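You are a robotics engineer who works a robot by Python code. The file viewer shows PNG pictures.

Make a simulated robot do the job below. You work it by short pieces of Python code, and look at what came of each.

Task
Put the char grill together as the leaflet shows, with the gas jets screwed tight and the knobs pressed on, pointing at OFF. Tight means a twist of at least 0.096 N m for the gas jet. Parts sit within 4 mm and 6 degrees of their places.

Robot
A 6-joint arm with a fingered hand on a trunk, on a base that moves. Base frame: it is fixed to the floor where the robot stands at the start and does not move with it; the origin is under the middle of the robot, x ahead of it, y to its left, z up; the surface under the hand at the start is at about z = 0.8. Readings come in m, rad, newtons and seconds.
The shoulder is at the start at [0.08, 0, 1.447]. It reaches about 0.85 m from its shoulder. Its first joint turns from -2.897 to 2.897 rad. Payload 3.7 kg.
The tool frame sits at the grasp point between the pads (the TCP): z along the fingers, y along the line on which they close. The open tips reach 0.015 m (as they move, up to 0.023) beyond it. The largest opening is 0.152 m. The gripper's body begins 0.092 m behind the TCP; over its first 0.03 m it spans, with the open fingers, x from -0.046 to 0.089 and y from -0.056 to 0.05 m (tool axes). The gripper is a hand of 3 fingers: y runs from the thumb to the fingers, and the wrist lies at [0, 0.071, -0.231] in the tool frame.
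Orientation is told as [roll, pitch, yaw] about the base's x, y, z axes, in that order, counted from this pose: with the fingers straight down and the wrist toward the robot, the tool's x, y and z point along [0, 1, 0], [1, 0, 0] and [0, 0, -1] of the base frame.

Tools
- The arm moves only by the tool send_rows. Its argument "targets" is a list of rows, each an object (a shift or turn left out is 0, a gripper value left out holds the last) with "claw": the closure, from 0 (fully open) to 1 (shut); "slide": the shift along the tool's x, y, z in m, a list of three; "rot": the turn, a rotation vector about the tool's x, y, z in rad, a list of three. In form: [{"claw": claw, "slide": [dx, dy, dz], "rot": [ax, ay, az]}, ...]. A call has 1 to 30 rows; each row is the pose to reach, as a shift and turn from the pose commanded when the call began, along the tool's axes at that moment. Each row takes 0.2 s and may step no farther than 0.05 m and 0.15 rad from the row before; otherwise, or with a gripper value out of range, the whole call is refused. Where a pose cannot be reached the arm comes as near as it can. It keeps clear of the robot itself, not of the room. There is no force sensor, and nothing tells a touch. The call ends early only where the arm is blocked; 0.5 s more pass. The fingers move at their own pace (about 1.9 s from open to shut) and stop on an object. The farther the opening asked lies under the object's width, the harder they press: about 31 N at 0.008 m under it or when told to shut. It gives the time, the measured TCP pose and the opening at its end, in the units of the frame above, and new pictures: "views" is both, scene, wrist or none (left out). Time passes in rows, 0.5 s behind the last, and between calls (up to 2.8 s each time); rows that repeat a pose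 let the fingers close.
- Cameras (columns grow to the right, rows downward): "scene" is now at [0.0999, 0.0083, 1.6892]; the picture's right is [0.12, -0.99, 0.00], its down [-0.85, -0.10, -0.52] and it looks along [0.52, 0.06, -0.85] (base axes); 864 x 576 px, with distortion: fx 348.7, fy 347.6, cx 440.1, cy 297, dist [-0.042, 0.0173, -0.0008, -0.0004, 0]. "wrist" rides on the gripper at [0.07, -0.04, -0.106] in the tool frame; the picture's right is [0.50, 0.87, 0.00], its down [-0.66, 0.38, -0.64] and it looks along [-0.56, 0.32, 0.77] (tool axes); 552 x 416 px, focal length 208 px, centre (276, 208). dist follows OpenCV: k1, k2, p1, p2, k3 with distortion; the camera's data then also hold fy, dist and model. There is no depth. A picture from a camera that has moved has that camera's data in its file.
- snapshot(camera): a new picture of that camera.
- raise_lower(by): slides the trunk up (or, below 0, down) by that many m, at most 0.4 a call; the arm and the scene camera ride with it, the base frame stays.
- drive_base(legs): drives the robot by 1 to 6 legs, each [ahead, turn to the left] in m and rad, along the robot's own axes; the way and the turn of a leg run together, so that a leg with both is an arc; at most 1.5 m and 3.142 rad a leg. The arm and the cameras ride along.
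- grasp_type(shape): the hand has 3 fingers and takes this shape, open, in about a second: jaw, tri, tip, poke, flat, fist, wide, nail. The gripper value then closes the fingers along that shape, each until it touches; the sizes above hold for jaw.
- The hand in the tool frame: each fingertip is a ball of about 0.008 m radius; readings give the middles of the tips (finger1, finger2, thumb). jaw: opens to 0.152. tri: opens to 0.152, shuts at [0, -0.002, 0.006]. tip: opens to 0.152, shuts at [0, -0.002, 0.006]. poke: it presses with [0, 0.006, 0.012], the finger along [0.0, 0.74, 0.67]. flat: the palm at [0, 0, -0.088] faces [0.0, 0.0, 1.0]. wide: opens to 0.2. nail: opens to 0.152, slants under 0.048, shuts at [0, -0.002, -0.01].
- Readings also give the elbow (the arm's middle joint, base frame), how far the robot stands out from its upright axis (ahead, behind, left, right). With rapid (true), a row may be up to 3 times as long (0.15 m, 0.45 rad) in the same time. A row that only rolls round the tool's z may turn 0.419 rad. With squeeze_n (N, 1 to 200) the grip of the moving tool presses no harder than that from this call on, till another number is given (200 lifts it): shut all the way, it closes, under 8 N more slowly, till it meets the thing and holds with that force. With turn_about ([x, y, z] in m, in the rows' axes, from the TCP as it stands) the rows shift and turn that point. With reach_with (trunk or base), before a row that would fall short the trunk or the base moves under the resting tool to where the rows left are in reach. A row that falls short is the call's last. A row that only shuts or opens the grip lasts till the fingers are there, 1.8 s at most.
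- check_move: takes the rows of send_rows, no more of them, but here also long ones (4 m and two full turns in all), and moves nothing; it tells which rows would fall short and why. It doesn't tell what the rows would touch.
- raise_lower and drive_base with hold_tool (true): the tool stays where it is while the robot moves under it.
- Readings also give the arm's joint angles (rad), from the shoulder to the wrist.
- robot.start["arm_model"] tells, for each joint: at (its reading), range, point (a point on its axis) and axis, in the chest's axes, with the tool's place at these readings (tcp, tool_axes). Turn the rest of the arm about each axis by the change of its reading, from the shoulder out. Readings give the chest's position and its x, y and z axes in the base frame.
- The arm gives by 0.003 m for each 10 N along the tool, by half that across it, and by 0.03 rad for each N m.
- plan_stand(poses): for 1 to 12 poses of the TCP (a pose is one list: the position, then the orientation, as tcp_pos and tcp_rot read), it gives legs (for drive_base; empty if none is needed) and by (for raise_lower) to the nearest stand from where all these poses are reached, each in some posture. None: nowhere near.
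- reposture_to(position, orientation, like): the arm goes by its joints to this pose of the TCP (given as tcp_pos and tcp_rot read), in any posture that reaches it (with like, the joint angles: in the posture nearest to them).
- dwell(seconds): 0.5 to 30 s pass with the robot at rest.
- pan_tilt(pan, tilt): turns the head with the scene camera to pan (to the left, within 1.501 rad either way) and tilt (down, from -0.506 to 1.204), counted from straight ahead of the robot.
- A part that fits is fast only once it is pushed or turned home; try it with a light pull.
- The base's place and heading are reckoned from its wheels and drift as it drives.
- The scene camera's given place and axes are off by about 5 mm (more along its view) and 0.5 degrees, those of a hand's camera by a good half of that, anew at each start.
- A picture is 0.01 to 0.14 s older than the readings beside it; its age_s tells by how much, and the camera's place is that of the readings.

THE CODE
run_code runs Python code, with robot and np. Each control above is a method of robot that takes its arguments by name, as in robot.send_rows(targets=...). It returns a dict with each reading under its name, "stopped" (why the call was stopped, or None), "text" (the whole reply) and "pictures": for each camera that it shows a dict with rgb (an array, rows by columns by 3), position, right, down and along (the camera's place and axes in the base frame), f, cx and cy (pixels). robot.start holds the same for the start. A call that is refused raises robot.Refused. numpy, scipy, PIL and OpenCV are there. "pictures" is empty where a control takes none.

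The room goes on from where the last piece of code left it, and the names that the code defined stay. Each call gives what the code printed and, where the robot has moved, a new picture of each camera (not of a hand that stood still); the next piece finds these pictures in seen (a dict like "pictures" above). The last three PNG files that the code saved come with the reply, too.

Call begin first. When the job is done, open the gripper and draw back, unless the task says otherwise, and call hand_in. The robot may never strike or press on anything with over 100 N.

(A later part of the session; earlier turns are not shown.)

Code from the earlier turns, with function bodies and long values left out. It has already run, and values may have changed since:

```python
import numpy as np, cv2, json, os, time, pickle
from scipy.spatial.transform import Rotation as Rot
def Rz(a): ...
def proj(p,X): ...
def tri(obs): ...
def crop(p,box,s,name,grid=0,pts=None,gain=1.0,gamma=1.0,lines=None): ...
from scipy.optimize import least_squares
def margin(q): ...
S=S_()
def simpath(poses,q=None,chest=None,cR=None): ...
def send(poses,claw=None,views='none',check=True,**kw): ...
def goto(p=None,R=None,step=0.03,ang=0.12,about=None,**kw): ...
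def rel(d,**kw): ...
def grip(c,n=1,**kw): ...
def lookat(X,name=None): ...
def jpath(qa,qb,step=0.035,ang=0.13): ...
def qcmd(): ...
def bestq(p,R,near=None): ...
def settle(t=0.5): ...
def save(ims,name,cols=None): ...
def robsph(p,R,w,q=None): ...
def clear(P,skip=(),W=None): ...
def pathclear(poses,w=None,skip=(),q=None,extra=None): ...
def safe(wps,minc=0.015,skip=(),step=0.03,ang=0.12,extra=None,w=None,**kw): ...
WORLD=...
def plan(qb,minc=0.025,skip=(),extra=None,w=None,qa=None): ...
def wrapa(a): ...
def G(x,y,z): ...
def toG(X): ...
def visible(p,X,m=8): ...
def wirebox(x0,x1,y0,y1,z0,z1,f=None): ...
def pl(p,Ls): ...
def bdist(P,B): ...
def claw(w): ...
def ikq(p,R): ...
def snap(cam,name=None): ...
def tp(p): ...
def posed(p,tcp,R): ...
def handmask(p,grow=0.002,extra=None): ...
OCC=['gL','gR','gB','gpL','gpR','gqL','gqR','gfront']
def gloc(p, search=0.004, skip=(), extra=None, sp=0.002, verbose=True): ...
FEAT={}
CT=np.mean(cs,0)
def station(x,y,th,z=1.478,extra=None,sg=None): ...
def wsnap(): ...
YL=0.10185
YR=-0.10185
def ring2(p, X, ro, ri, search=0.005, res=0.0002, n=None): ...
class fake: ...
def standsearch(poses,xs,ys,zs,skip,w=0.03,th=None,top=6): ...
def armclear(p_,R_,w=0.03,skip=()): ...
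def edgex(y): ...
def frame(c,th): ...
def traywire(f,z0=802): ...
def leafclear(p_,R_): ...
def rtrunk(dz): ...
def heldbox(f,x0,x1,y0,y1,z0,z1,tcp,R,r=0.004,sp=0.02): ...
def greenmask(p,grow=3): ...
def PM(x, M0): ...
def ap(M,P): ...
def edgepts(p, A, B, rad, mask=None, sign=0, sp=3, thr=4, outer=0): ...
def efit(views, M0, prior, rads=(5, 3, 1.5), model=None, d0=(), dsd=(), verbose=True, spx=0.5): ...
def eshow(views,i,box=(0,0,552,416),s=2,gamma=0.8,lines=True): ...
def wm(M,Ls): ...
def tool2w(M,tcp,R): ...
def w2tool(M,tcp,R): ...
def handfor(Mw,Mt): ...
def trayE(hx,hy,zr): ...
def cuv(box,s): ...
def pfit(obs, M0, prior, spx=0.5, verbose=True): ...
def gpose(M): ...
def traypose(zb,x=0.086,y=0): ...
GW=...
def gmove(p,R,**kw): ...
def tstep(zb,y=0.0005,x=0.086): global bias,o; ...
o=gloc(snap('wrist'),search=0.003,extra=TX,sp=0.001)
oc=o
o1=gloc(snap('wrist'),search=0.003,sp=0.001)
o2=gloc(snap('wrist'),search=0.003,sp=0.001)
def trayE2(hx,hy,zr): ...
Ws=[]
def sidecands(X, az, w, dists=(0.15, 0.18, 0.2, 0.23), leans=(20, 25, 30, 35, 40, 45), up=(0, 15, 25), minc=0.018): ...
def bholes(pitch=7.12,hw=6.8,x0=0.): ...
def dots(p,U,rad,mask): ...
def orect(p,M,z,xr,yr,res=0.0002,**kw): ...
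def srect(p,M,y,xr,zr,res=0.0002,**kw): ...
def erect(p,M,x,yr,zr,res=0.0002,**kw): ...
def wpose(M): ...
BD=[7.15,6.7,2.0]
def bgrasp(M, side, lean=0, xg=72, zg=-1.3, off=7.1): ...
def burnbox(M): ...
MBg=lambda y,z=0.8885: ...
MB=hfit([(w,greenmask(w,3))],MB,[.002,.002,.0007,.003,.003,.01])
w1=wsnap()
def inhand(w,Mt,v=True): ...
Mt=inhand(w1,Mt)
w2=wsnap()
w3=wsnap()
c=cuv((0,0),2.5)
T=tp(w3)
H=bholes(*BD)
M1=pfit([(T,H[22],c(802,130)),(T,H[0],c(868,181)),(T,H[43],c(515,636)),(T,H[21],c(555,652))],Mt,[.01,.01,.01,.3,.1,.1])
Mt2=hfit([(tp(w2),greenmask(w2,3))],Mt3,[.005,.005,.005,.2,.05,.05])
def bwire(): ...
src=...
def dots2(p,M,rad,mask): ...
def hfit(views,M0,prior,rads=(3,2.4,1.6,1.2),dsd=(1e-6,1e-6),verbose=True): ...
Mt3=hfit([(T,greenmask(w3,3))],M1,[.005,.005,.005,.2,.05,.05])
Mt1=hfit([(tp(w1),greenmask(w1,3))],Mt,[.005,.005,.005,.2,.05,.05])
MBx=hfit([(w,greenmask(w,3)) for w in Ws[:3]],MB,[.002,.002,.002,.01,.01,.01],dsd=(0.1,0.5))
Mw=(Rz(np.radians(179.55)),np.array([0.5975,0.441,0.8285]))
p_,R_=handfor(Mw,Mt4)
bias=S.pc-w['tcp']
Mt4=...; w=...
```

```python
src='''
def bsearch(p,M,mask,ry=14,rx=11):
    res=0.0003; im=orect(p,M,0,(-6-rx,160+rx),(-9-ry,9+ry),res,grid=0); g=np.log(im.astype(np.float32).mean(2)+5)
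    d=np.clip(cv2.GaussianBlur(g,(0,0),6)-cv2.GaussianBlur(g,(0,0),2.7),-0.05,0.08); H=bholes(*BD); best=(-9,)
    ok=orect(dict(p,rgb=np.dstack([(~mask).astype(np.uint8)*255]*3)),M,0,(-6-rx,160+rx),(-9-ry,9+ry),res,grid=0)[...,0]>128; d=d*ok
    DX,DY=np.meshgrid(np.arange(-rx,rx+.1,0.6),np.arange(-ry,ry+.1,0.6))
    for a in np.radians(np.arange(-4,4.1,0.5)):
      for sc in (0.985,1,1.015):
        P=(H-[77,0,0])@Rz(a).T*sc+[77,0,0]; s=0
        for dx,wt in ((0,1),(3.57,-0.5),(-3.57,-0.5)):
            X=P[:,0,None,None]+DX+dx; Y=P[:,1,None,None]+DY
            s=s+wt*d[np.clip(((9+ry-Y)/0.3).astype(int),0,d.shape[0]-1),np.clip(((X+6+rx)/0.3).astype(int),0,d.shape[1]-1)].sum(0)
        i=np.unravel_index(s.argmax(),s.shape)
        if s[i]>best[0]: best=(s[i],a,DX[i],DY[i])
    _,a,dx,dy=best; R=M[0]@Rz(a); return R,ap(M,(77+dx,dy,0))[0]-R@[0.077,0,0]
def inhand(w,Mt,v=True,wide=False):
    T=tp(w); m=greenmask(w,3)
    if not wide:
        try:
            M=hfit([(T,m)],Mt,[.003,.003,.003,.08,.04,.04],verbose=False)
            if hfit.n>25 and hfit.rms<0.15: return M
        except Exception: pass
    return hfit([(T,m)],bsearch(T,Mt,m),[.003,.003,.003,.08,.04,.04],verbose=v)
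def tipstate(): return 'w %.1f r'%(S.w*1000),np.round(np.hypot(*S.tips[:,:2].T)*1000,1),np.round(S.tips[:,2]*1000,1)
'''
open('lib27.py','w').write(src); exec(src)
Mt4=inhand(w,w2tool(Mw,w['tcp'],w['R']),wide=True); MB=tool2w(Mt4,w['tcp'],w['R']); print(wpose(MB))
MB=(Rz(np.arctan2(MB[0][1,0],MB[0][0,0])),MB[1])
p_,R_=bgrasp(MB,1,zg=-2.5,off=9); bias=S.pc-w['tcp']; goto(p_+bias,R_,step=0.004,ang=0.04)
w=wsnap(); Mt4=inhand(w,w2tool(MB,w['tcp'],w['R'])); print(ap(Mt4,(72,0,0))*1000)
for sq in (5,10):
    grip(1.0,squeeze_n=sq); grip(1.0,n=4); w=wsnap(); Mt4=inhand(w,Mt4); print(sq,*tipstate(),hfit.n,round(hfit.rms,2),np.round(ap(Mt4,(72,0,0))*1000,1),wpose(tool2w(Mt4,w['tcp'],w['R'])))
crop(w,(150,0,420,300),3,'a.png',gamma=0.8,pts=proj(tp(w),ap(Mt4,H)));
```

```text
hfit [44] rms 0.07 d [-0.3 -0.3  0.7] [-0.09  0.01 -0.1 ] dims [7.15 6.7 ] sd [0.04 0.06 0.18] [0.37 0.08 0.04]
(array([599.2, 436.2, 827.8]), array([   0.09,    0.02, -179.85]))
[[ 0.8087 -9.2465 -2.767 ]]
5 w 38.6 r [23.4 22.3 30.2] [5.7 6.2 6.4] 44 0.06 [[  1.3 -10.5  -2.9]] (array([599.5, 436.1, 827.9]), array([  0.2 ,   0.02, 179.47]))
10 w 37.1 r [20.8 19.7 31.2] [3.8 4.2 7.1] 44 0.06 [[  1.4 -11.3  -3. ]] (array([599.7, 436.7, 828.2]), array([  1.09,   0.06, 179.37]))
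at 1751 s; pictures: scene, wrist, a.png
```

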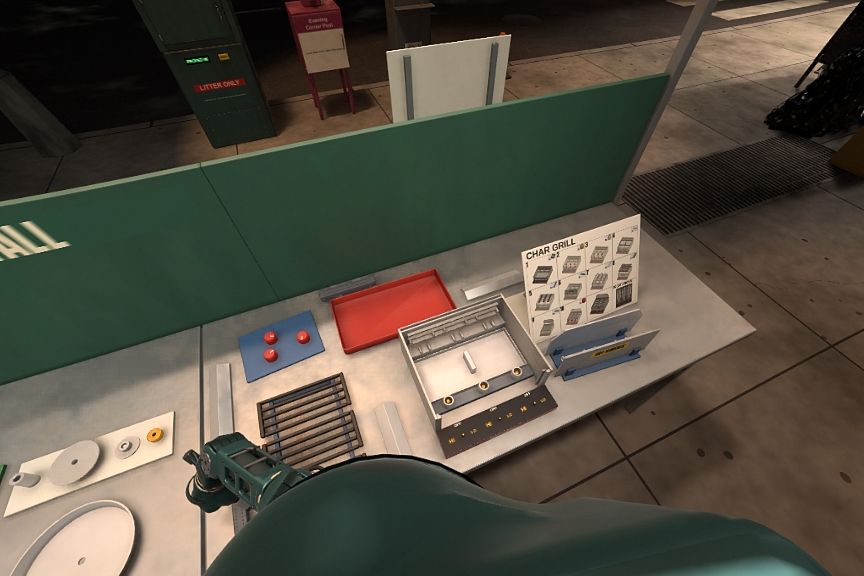

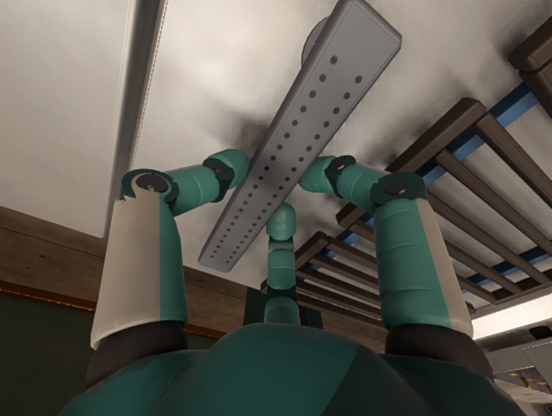

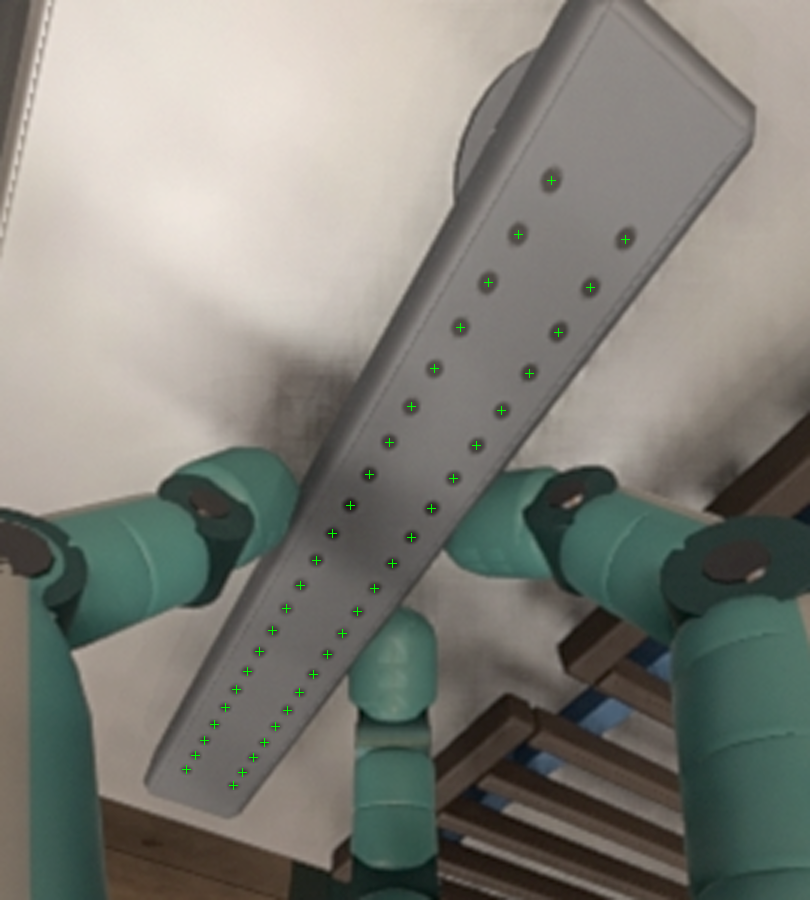

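```python
rel([0,0,0.02],step=0.006); settle(); w=wsnap(); Mt5=inhand(w,Mt4); print(*tipstate(),np.round(ap(Mt5,(72,0,0))*1000,1),wpose(tool2w(Mt5,w['tcp'],w['R'])))
WORLD.pop('burnA')
def bextra(Mt): return np.r_[np.c_[ap(Mt,[(x,y,-7) for x in np.linspace(-10,163,13) for y in (-7,7)]),np.full(26,0.008)],np.c_[ap(Mt,[(10*np.cos(a),10*np.sin(a),-20) for a in np.arange(0,6.2,0.785)]+[(162,0,-20)]),np.full(9,0.008)]]
BX=bextra(Mt5)
safe([(S.pc+[0,0,0.12],None)],minc=0.01,extra=BX,step=0.02); settle(); w=wsnap(); Mt6=inhand(w,Mt5); print(*tipstate(),np.round(ap(Mt6,(72,0,0))*1000,1),wpose(tool2w(Mt6,w['tcp'],w['R'])))
p_,R_=handfor(MBg(0,1.0),Mt6); q=ikq(p_,R_); print(q,S.q)
qs=plan(q[0],0.04,extra=BX); print(qs)
qa=qcmd(); poses=[]
for qb in qs: poses+=jpath(qa,qb); qa=qb
print(len(poses),'max tilt',max(np.degrees(np.arccos(-R[2,2])) for p,R in poses),pathclear(poses,extra=BX))
```

```text
w 36.0 r [20.9 19.6 31.2] [4.8 5.9 7.1] [[  1.4 -11.3  -2.5]] (array([599. , 437.2, 847.7]), array([  1.01,   0.1 , 179.29]))
w 37.5 r [20.5 19.7 30.9] [4.  4.6 5.7] [[  1.5 -11.3  -2.6]] (array([599.4, 435.9, 967.7]), array([  0.95,   0.19, 179.12]))
(array([ 0.481 ,  0.4336,  0.    ,  1.443 , -0.6195, -1.5048, -2.1299]), np.float64(0.5022962569709324)) [-0.702  0.346  0.     1.466  0.545 -1.365  2.248]
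[array([-0.1021,  0.5686,  0.    ,  1.5235, -0.0622, -1.3672,  0.0576]), array([ 0.481 ,  0.4336,  0.    ,  1.443 , -0.6195, -1.5048, -2.1299])]
34 max tilt 81.64872072589459 (0.0466, 'gL', 0.5)
at 1755 s; pictures: scene, wrist
```

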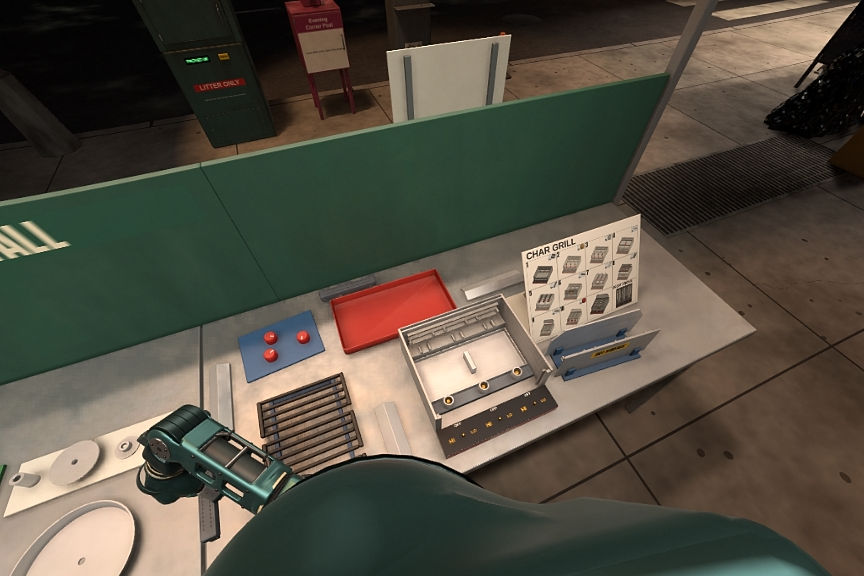

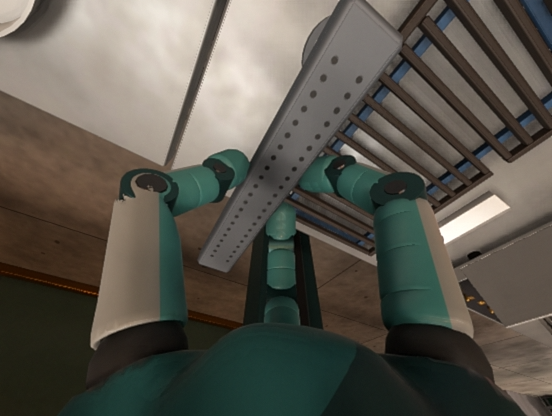

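```python
src='''
def yawof(R): y=R[:,1]; return np.arctan2(y[1],y[0])
def turnposes(p1,R1,L,dr=0.,dz=0.,p0=None,R0_=None,ang=0.1,step=0.025):
    # swing about the shoulder; the hand turns the way that keeps the last joint in range, leaning outward by L deg midway
    p0=S.pc if p0 is None else p0; Ra=S.Rc if R0_ is None else R0_; sh=S.chest+S.cR@[0.08,0,0]
    pol=lambda p:np.array([np.hypot(*(p-sh)[:2]),wrapa(np.arctan2(*(p-sh)[[1,0]])-S.base[2])+S.base[2],p[2]])
    a,b=pol(p0),pol(p1); y0=wrapa(yawof(Ra)-a[1])+a[1]; y1=wrapa(yawof(R1)-b[1])+b[1]
    Ta=Rz(-y0)@Ra; Tb=Rz(-y1)@R1; rv=Rot.from_matrix(Ta.T@Tb).as_rotvec()
    def at(t):
        s=np.sin(np.pi*t); c=a+(b-a)*t+np.array([dr*s,0,dz*min(1,2*s)]); ax=np.array([np.sin(c[1]),-np.cos(c[1]),0])
        return np.array([sh[0]+c[0]*np.cos(c[1]),sh[1]+c[0]*np.sin(c[1]),c[2]]),Rot.from_rotvec(ax*np.radians(L)*s).as_matrix()@Rz(y0+(y1-y0)*t)@Ta@Rot.from_rotvec(rv*t).as_matrix()
    ts=np.linspace(0,1,201); P=[at(t) for t in ts]; c=np.r_[0,np.cumsum([max(np.linalg.norm(u[0]-v[0])/step,Rot.from_matrix(u[1].T@v[1]).magnitude()/ang) for u,v in zip(P[:-1],P[1:])])]
    n=max(1,int(np.ceil(c[-1]))); return [at(np.interp(c[-1]*i/n,c,ts)) for i in range(1,n+1)]
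def swing(p1,R1,extra=None,minc=0.025,skip=(),mm=0.1,go=True,**kw):
    c0=min(pathclear([(S.pc,S.Rc)],extra=extra,skip=skip)[0],clear(np.r_[robsph(p1,R1,S.w)] if extra is None else np.r_[robsph(p1,R1,S.w),np.c_[p1+extra[:,:3]@R1.T,extra[:,3]]],skip)[0])
    minc=min(minc,c0-0.004); m0=min(mm,margin(S.q)-0.03,ikq(p1,R1)[1]-0.03); best=None
    for L in (0,10,20,30,40,50):
        for dz in (0,0.04,0.08,0.14):
            for dr in (0,0.06,0.12,-0.06):
                ps=turnposes(np.array(p1,float),R1,L,dr,dz,**kw); q,m,e,j=simpath(ps)
                if m<max(m0,0) or e>1e-3 or j>0.45: continue
                c=pathclear(ps,extra=extra,skip=skip)
                if c[0]>=minc:
                    print('swing lean',L,'dz',dz,'dr',dr,c,len(ps))
                    if go: send(ps); settle()
                    return ps
                if best is None or c[0]>best[0]: best=c
    raise RuntimeError('no swing %s'%(best,))
'''
open('lib28.py','w').write(src); exec(src)
p_,R_=handfor(MBg(0,1.0),Mt6)
ps=swing(p_,R_,BX,minc=0.035,go=False)
```

```text
swing lean 30 dz 0.04 dr 0.12 (0.0445, 'gL', 0.14) 35
at 1755 s; pictures: none, as the robot has not moved
```

```python
send(ps); settle(); w=wsnap(); Mt=inhand(w,Mt6); print(*tipstate(),np.round(ap(Mt,(72,0,0))*1000,1),gpose(tool2w(Mt,w['tcp'],w['R'])))
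for nm,yy in (('L',YL),('M',0),('R',YR)):
    ob=[]
    for x in (oc,o1,o2):
        X=G(0,yy,0.867)
        if visible(x,X,22) and not handmask(x,0.006)[tuple(proj(x,X)[0].round().astype(int)[::-1])]:
            Y,sc,im=ring2(x,X,0.0135,0.0100,search=0.003); print(nm,np.round(toG(Y)*1000,1),round(sc,1)); ob.append((x,*proj(x,Y)[0]))
    if len(ob)>1: print('  ',toG(tri(ob)[0])*1000)
crop(w,(0,0,552,416),2.5,'a.png',gamma=0.8,lines=pl(w,GW+[G(0,yy,0.867)+0.0138*np.array([[np.cos(a),np.sin(a),0] for a in np.linspace(0,6.283,25)]) for yy in (YL,0,YR)]));
```

```text
w 38.0 r [20.2 18.3 30.9] [3.7 5.  5.7] [[  1.6 -11.4  -2.2]] (array([   2.6,   -1.1, 1002. ]), array([ 0.43,  0.67, -0.46]))
L [ -0.6 102.2 867. ] 8.9
M [ -0.6  -0.2 867. ] 9.7
M [ -0.4  -0.4 867. ] 10.5
   [ -0.0805  -0.6783 868.1934]
at 1764 s; pictures: scene, wrist, a.png
```

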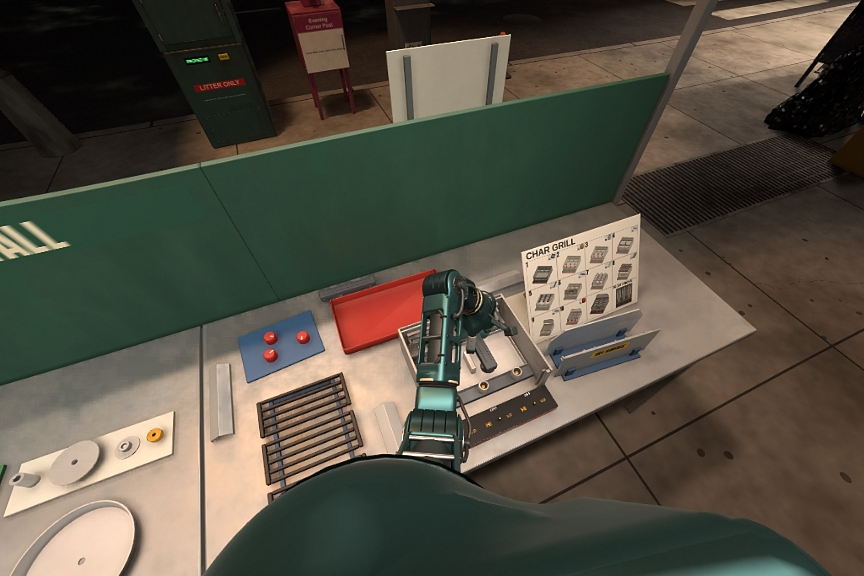

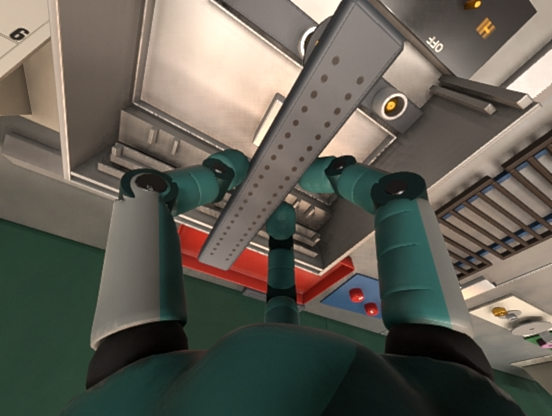

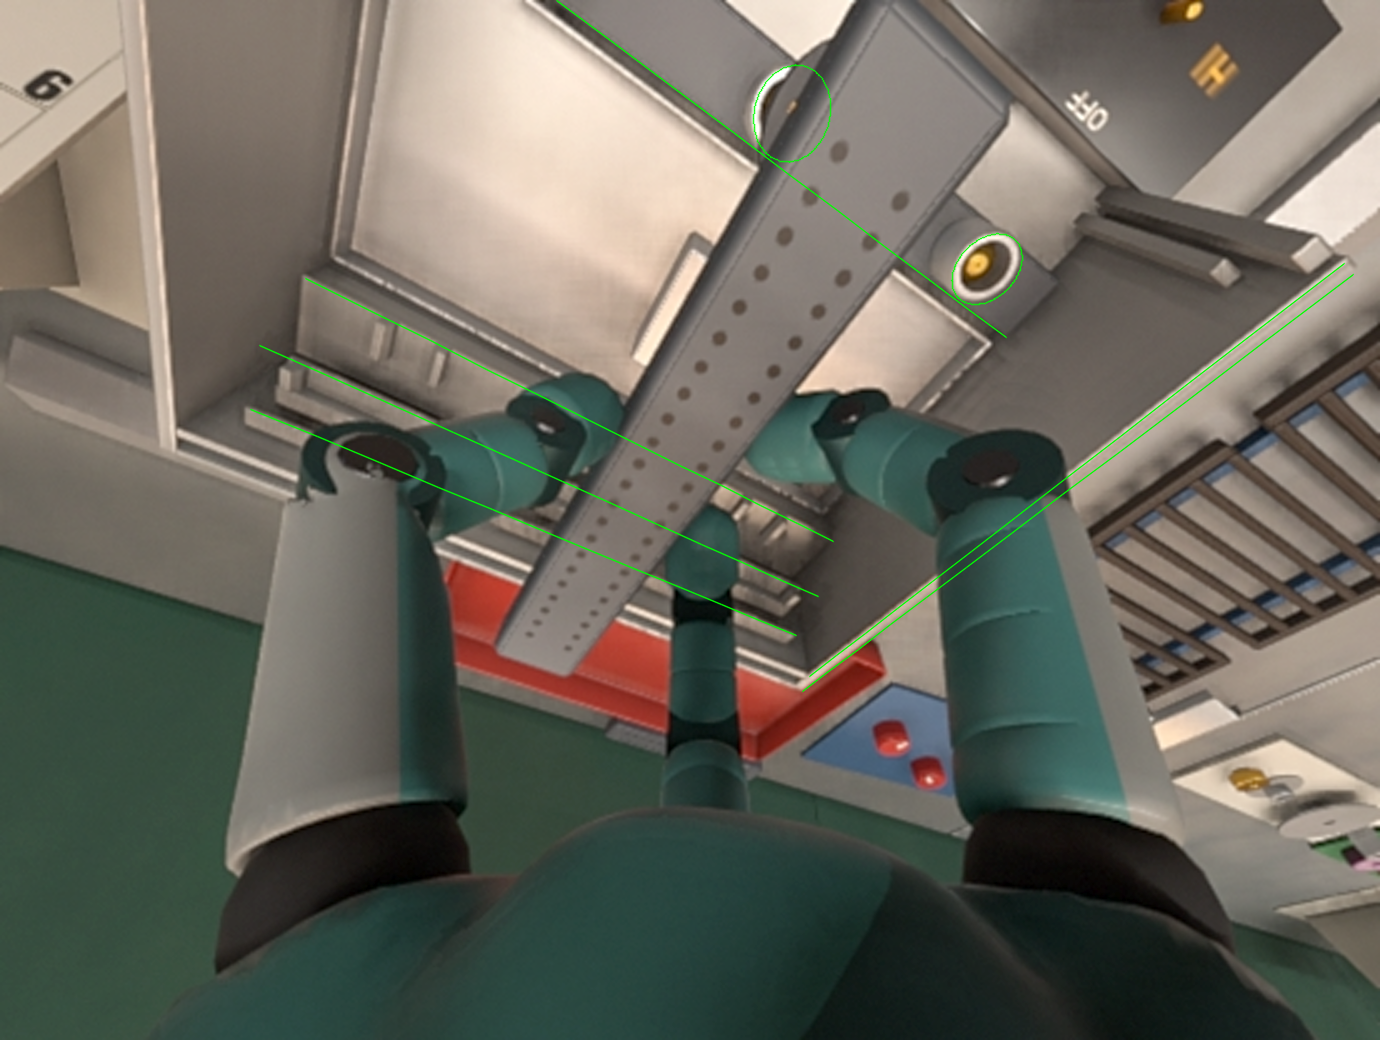

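```python
src=open('lib15.py').read().replace("""        elif k=='j':""","""        elif k=='sh':
            Y,sc,_=ring2(p,X,0.0135,0.0100,search=search); ok=sc>7.5
        elif k=='j':""").replace("ext=0.004 if k in('st','k') else 0.008","ext=0.004 if k in('st','k') else 0.012 if k=='sh' else 0.008")
open('lib15.py','w').write(src); _occ=list(OCC); exec(src); OCC=_occ
print(list(FEAT))
FEAT['shL']=G(-0.0004,YL+0.0002,0.867); FEAT['shM']=G(-0.0003,-0.0003,0.867); FEAT['shR']=G(0,YR,0.867)
BX=bextra(Mt)
def bloc(v=True):
    global o,Mt
    w=snap('wrist')
    try: o=gloc(w,search=0.003,extra=BX,sp=0.001,verbose=False); F=list(o['F'])
    except RuntimeError: o=posed(w,(w['tcp']+w['position']-w['R']@CT)/2,w['R']); o['dx']=np.zeros(6); F=[]
    Mt=inhand(o,Mt); Mw=tool2w(Mt,o['tcp'],o['R'])
    if v: print(F,np.round(o['dx'][:3]*1000,1),'socket',np.round(toG(ap(Mw,(0,0,-28))[0])*1000,1),'foot',np.round(toG(ap(Mw,(163,0,-28))[0])*1000,1),'roll %.1f'%gpose(Mw)[1][0],'hand pitch %.2f z %.1f'%(np.degrees(np.arcsin(Mt[0][2,0])),ap(Mt,(72,0,0))[0][2]*1000))
    return Mw
def bto(Mg,gain=1.0,**kw):
    p_,R_=handfor(Mg,Mt); dR=R_@o['R'].T; dR=Rot.from_rotvec(Rot.from_matrix(dR).as_rotvec()*gain).as_matrix()
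    e=p_-o['tcp']; goto(S.pc+e*[gain,gain,1],dR@S.Rc,**kw)
bloc(); bto(MBg(0,0.94),step=0.015); bloc(); bto(MBg(0,0.915),step=0.01); bloc(); bto(MBg(0,0.903),step=0.006); Mw=bloc()
def ringw(c,r): return c+r*np.array([[np.cos(a),np.sin(a),0] for a in np.linspace(0,6.283,37)])
def bshow(yy,name='a.png'):
    Mw=tool2w(Mt,o['tcp'],o['R']); u,v=proj(o,G(0,yy,0.865))[0]; b=(u-55,max(v-55,0),u+45,max(v-55,0)+110)
    save([crop(o,b,7,None,gamma=0.7),crop(o,b,7,None,gamma=0.7,lines=pl(o,[ringw(G(0,yy,z),0.0138) for z in (0.867,0.8387)]+[ringw(ap(Mw,(0,0,-28))[0],0.0174)]))],name)
bshow(0)
```

```text
['kL', 'OFFL', 'HIL', 'LOL', 'kM', 'OFFM', 'HIM', 'LOM', 'kR', 'OFFR', 'HIR', 'LOR']
['OFFL', 'HIL', 'shL'] [0.  1.1 0.2] socket [  2.2   0.3 974.3] foot [165.2  -1.2 972.3] roll 0.5 hand pitch 1.10 z -2.2
['OFFL', 'shL'] [0.1 0.3 0.2] socket [  0.5   0.1 910.4] foot [163.5  -0.3 910.4] roll 0.1 hand pitch 0.72 z -2.1
['OFFL', 'shL'] [0.5 0.5 0.2] socket [ -0.7  -1.1 886.7] foot [162.3  -1.5 887. ] roll -0.5 hand pitch 0.72 z -2.1
['OFFL', 'shL'] [-0.5  0.2  0.2] socket [  1.2   0.3 874.3] foot [164.2   0.9 874.3] roll 0.6 hand pitch 0.94 z -2.2
at 1768 s; pictures: scene, wrist, a.png
```

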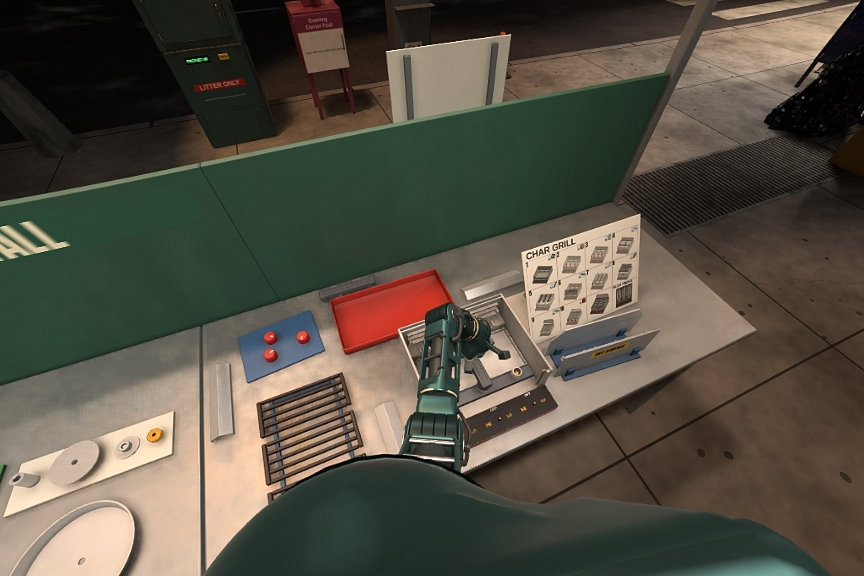

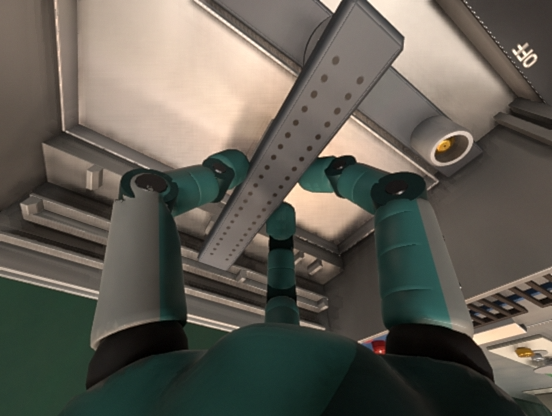

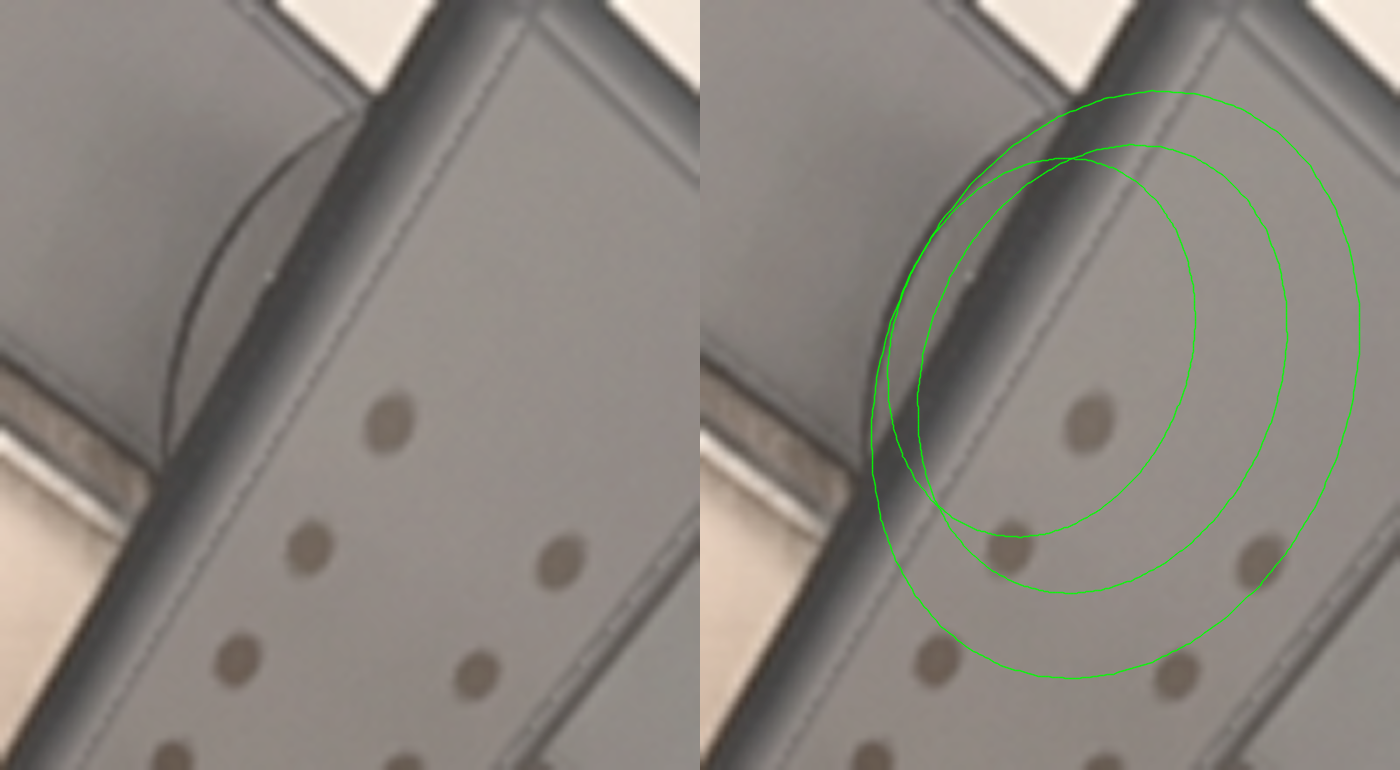

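```python
def bstep(yy,z,dx=0.0,dy=0.0,gain=0.7):
    Mw=tool2w(Mt,o['tcp'],o['R']); s_=ap(Mw,(0,0,-28))[0]; e=G(dx,yy+dy,z)-s_; e[:2]*=gain
    goto(S.pc+e,step=0.004); return bloc()
pit=lambda:np.degrees(np.arcsin(Mt[0][2,0]))
p0_=pit()
for z in (0.871,0.869,0.8675,0.866,0.8645,0.863,0.8615):
    Mw=bstep(0,z,dx=0.0,dy=-0.0003)
    if abs(pit()-p0_)>0.6: print('pitch changed'); break
bshow(0)
```

```text
['OFFL', 'shL'] [ 0.1 -0.3 -0.1] socket [  0.4   0.7 870.4] foot [163.4   1.3 869.8] roll 0.6 hand pitch 1.05 z -2.2
['OFFL', 'shL'] [0.4 0.2 0.4] socket [  0.1  -0.4 869.1] foot [163.1   0.3 868. ] roll 0.6 hand pitch 1.22 z -2.2
['OFFL', 'shL'] [-0.2 -0.4 -0.1] socket [  0.3   0.4 867. ] foot [163.3   1.  868.1] roll 0.0 hand pitch 0.44 z -1.9
['shL'] [0.7 1.4 0.4] socket [  0.1  -0.5 866.4] foot [163.    0.1 867.7] roll 0.8 hand pitch 0.41 z -2.2
['shL'] [-0.   0.7  0.2] socket [ -0.6  -0.2 864.2] foot [162.4   0.7 865.1] roll 0.8 hand pitch 0.68 z -2.2
['shL'] [-0.   0.3  0.1] socket [ -0.1  -0.8 862.2] foot [162.8   0.1 863.8] roll 0.2 hand pitch 0.43 z -2.0
['shL'] [-0.   0.3  0.1] socket [ -0.2  -0.6 862.2] foot [162.8   0.2 863.9] roll 0.4 hand pitch 0.41 z -2.0
at 1773 s; pictures: scene, wrist, a.png
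```

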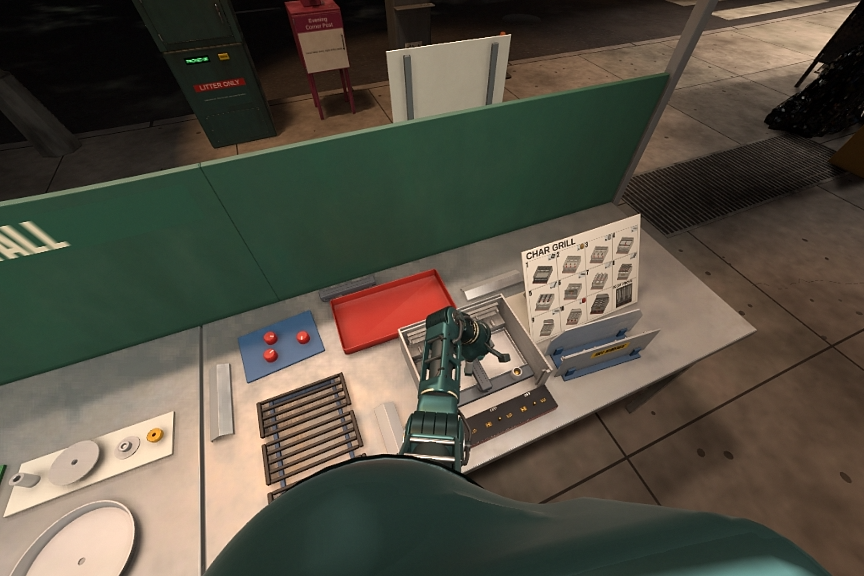

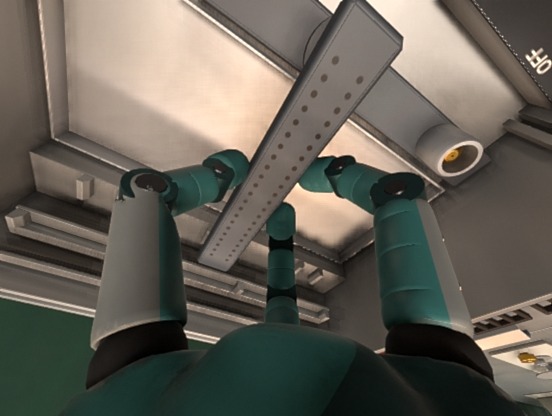

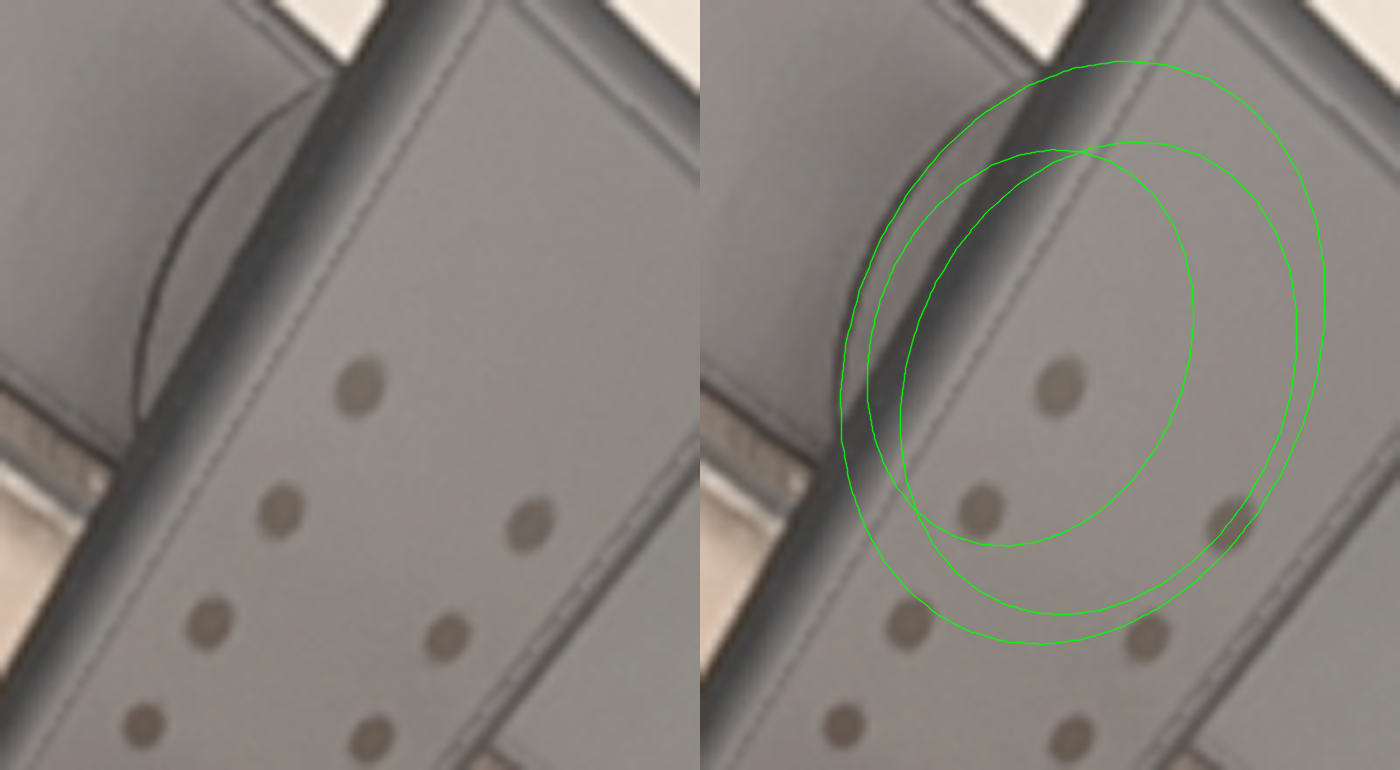

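```python
for k in range(5):
    rel([0,0,-0.0015]); Mw=bloc(); print('   cmd z %.1f lag %.1f'%(S.pc[2]*1000,(o['tcp'][2]-S.pc[2])*1000),*tipstate())
    if ap(Mt,(72,0,0))[0][2]<-0.0032: break
```

```text
['shL'] [0.9 0.5 0.2] socket [ -1.3  -0.  860.2] foot [161.7   0.8 861. ] roll -0.0 hand pitch 0.61 z -1.9
   cmd z 888.1 lag -1.6 w 37.2 r [20.2 18.3 30.9] [3.7 5.  5.7]
['shL'] [0.9 0.5 0.2] socket [ -0.8  -0.1 859.7] foot [162.2   0.6 861.3] roll 0.4 hand pitch 0.46 z -2.0
   cmd z 886.6 lag -0.4 w 38.1 r [20.2 18.3 30.9] [3.7 5.  5.7]
['shL'] [0.3 0.5 0.2] socket [ -0.6  -1.1 858.6] foot [162.4  -0.3 859. ] roll 0.5 hand pitch 0.75 z -2.1
   cmd z 885.1 lag -0.6 w 38.2 r [20.2 18.3 30.9] [3.7 5.  5.7]
['shL'] [0.1 0.5 0.2] socket [ -1.   -1.2 858.5] foot [162.   -0.3 858.6] roll 0.2 hand pitch 0.95 z -2.1
   cmd z 883.6 lag 0.6 w 37.5 r [20.2 18.3 30.9] [3.7 5.  5.7]
['shL'] [0.3 0.5 0.2] socket [ -1.4  -0.9 858.2] foot [161.6  -0.1 858.3] roll 0.2 hand pitch 0.95 z -2.4
   cmd z 882.1 lag 1.6 w 38.1 r [20.2 18.3 30.9] [3.7 5.  5.7]
at 1776 s; pictures: scene, wrist
```

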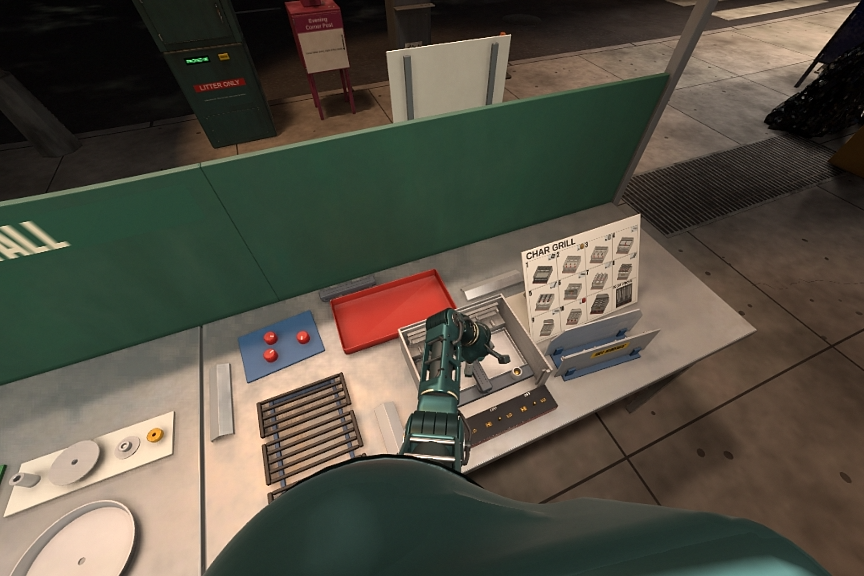

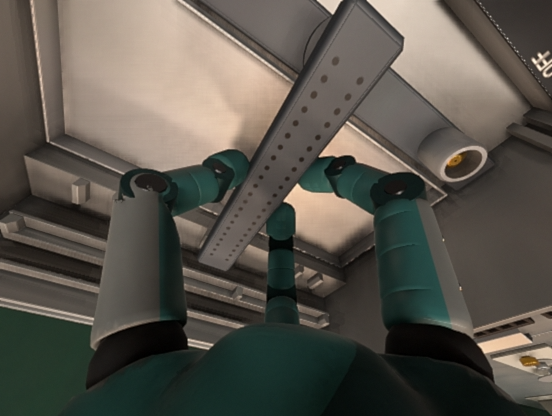

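```python
rel([0,0,0.001]); grip(claw(0.056)); Mw=bloc(); print(*tipstate())
rel([0,0,0.03],step=0.01); w=snap('wrist'); o=gloc(w,search=0.003,sp=0.001,extra=np.c_[bextra(w2tool(Mw,w['tcp'],w['R']))])
MA=hfit([(o,greenmask(o,3))],Mw,[.002,.002,.002,.02,.02,.02]); print(gpose(MA))
rel([0,0,0.07],step=0.02); settle(); w=snap('wrist'); o=gloc(w,search=0.003,sp=0.001,skip=('shM',))
MA=hfit([(o,greenmask(o,3))],MA,[.002,.002,.002,.02,.02,.02]); print(gpose(MA))
FEAT.pop('shM'); WORLD['gbM']=burnbox(MA); OCC.append('gbM')
s=lookat(G(0.08,0,0.88)); u,v=proj(s,G(0.08,0,0.88))[0]; crop(s,(u-90,v-70,u+90,v+70),6,'a.png');
```

```text
[] [0. 0. 0.] socket [ -1.9  -1.7 858. ] foot [161.1  -0.7 858.1] roll 0.2 hand pitch 0.95 z -2.3
w 56.7 r [35.9 36.9 37.2] [6.6 6.  6.3]
gloc ['OFFL', 'shL'] rms 0.11 shift [ 0.8  0.2  0.1  0.4  0.5 -1.8] sd [0.34 0.48 0.46]
hfit [44] rms 0.06 d [0.2 1.  0.3] [-0.    0.05 -0.11] dims [7.15 6.7 ] sd [0.05 0.07 0.26] [0.45 0.12 0.04]
(array([ -1.8,  -0.7, 886.3]), array([ 0.19, -0.01,  0.21]))
gloc ['kL', 'OFFL', 'HIL', 'shL'] rms 0.12 shift [ 0.   0.6  0.2  0.5  0.3 -1.1] sd [0.38 0.49 0.49]
hfit [41] rms 0.05 d [-0.   0.3  0.1] [-0.06 -0.06 -0.01] dims [7.15 6.7 ] sd [0.07 0.09 0.52] [0.72 0.22 0.06]
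(array([ -1.8,  -0.4, 886.3]), array([ 0.13, -0.07,  0.2 ]))
at 1783 s; pictures: scene, wrist, a.png
```

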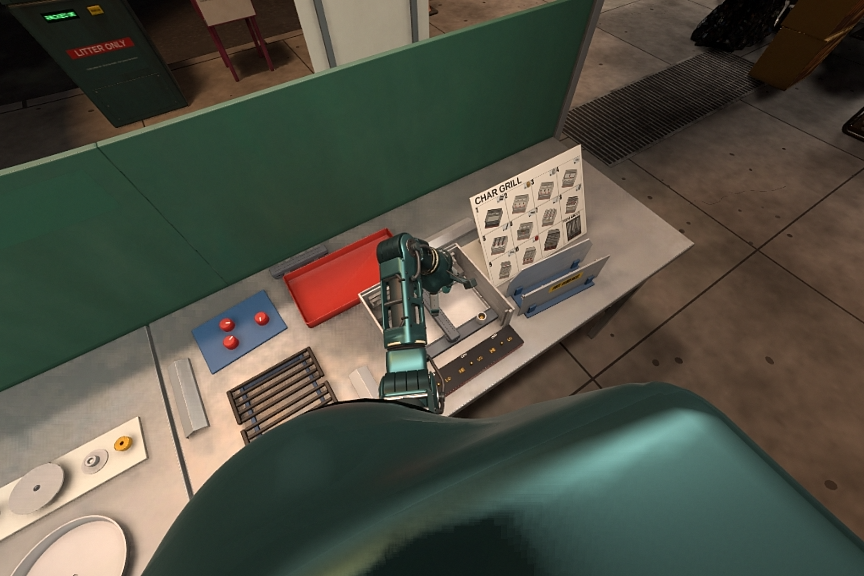

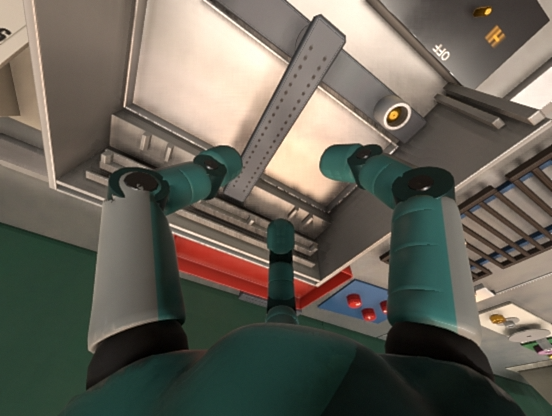

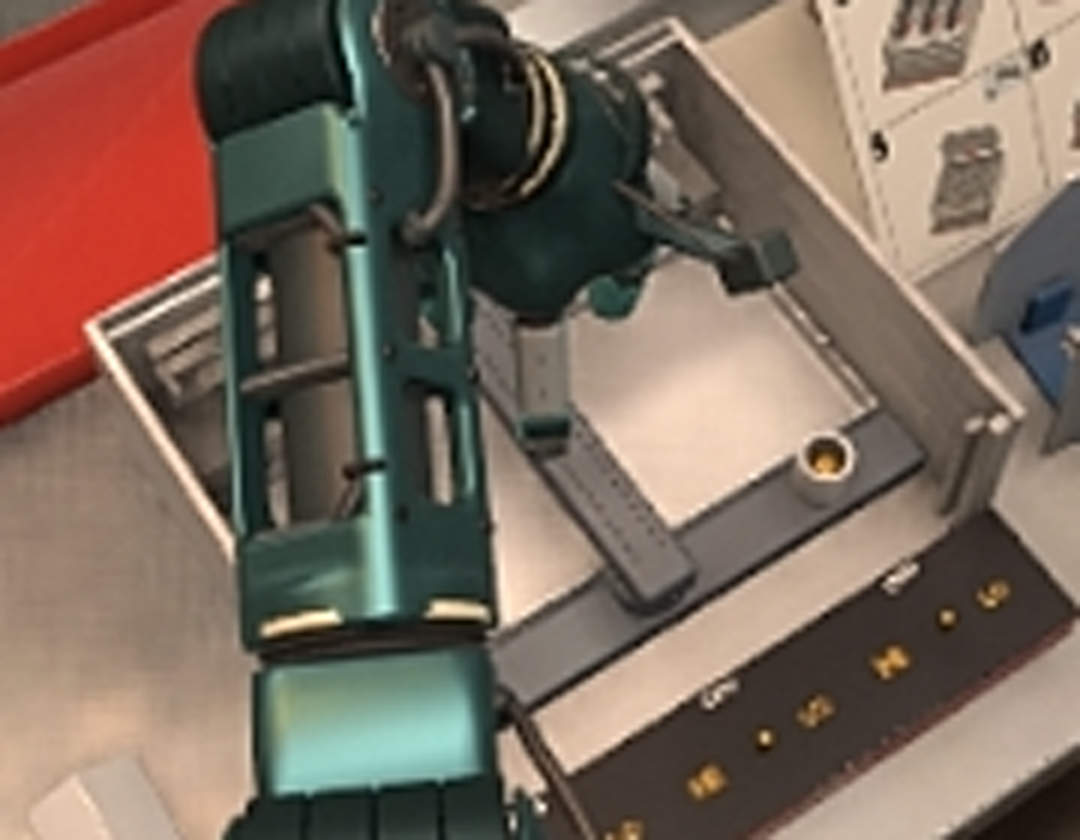

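```python
print(WORLD['wall'],WORLD['red'],WORLD['burnB'])
MBB=(Rz(np.arctan2(-0.185,-0.010)),np.array([1.024,0.097,0.8285]))
for side_,lean in [(1,-25),(1,-35),(-1,-15),(-1,-20),(-1,-25),(-1,-30)]:
    p_,R_=bgrasp(MBB,side_,lean,off=10,zg=-2)
    P=robsph(p_,R_,0.05); print(side_,lean,'wall %.3f red %.3f table %.3f'%tuple(bdist(P,WORLD[k]).min() for k in ('wall','red','table')))
    for (x,y,z) in [(0.33,0.05,1.42),(0.33,0.05,1.36),(0.33,0.05,1.30)]:
        with fake(x,y,-0.05,z):
            q=bestq(p_,R_); print('    ',z,None if q is None else (np.round(q,2),round(margin(q),2),clear(robsph(p_,R_,0.05,q),('burnB','red','wall','table'))))
```

```text
(array([1.099, 0.2  , 0.9  ]), array([0.025, 1.5  , 0.41 ]), array([[ 0.9986,  0.052 ,  0.    ],
       [-0.052 ,  0.9986, -0.    ],
       [-0.    ,  0.    ,  1.    ]])) (array([ 0.88  , -0.0825,  0.8175]), array([0.105 , 0.1875, 0.0175]), array([[ 0.9986,  0.052 ,  0.    ],
       [-0.052 ,  0.9986, -0.    ],
       [-0.    ,  0.    ,  1.    ]])) (array([1.02  , 0.0225, 0.815 ]), array([0.0926, 0.016 , 0.015 ]), array([[-0.054 ,  0.9985,  0.    ],
       [-0.9985, -0.054 , -0.    ],
       [-0.    ,  0.    ,  1.    ]]))
1 -25 wall 0.012 red -0.019 table 0.002
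     1.42 None
     1.36 None
     1.3 None
1 -35 wall 0.014 red -0.025 table -0.001
     1.42 None
     1.36 None
     1.3 (array([-0.02,  0.85,  0.  ,  0.69,  0.  , -1.63,  0.02]), np.float64(0.37), (np.float64(0.09094955745250863), 'mat'))
-1 -15 wall -0.002 red -0.013 table 0.005
     1.42 None
     1.36 None
     1.3 None
-1 -20 wall 0.003 red -0.016 table 0.003
     1.42 (array([-0.02,  0.74,  0.  ,  0.24,  0.32,  0.07,  2.84]), np.float64(0.16), (np.float64(0.08447569061895954), 'mat'))
     1.36 None
     1.3 None
-1 -25 wall 0.009 red -0.017 table 0.001
     1.42 (array([-0.02,  0.65,  0.  ,  0.36,  0.2 ,  0.13,  2.95]), np.float64(0.05), (np.float64(0.08186940100819737), 'mat'))
     1.36 None
     1.3 None
-1 -30 wall 0.015 red -0.019 table -0.001
     1.42 None
     1.36 (array([-0.02,  0.42,  0.  ,  0.99, -0.15, -0.19, -2.99]), np.float64(0.01), (np.float64(0.06257663276072224), 'gL'))
     1.3 None
at 1783 s; pictures: none, as the robot has not moved
```

```python
station(0.335,0.06,-0.05,1.40,sg=-1)
s=lookat([1.0,0.02,0.82],'sB'); u,v=proj(s,[1.0,0.02,0.82])[0]; crop(s,(u-100,v-60,u+100,v+60),6,'a.png');
for az in (90,110,130,150,180,210,240,270):
    cs=sidecands([1.015,0.03,0.82],az,0.04,dists=(0.17,0.2,0.23),leans=(-30,-20,-10,0,10,20),up=(15,25,33),minc=0.025); print(az,[tuple(float(x) for x in c[:5]) for c in cs[-3:]])
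```

```text
[[0.0, -0.167], [0.218, 0.0], [0.0, 0.155]] (np.float64(0.054411387696210414), 'table')
reloc: 666 of 773, median 0.46 px, base shift [ 0.3 -1.1] turn -0.0035
t 1795.8 p [0.6659 0.4526 1.1899] rpy [-0.906   0.229  -2.9765] w 0.0557 q [-0.887  0.305  0.     2.443  0.016 -1.499 -2.206] chest [0.3373 0.0602 1.399 ] base [ 0.3373  0.0602 -0.0475]
90 []
110 []
130 []
150 []
180 [(45.0, 0.2, 20.0, 15.0, 0.031), (45.0, 0.23, 20.0, 15.0, 0.052)]
210 [(45.0, 0.23, 20.0, 15.0, 0.052), (55.0, 0.23, 10.0, 15.0, 0.03), (55.0, 0.23, 20.0, 25.0, 0.026)]
240 [(45.0, 0.23, 20.0, 15.0, 0.041), (55.0, 0.23, 10.0, 15.0, 0.026), (55.0, 0.23, 20.0, 25.0, 0.027)]
270 []
at 1797 s; pictures: scene, wrist, a.png
```

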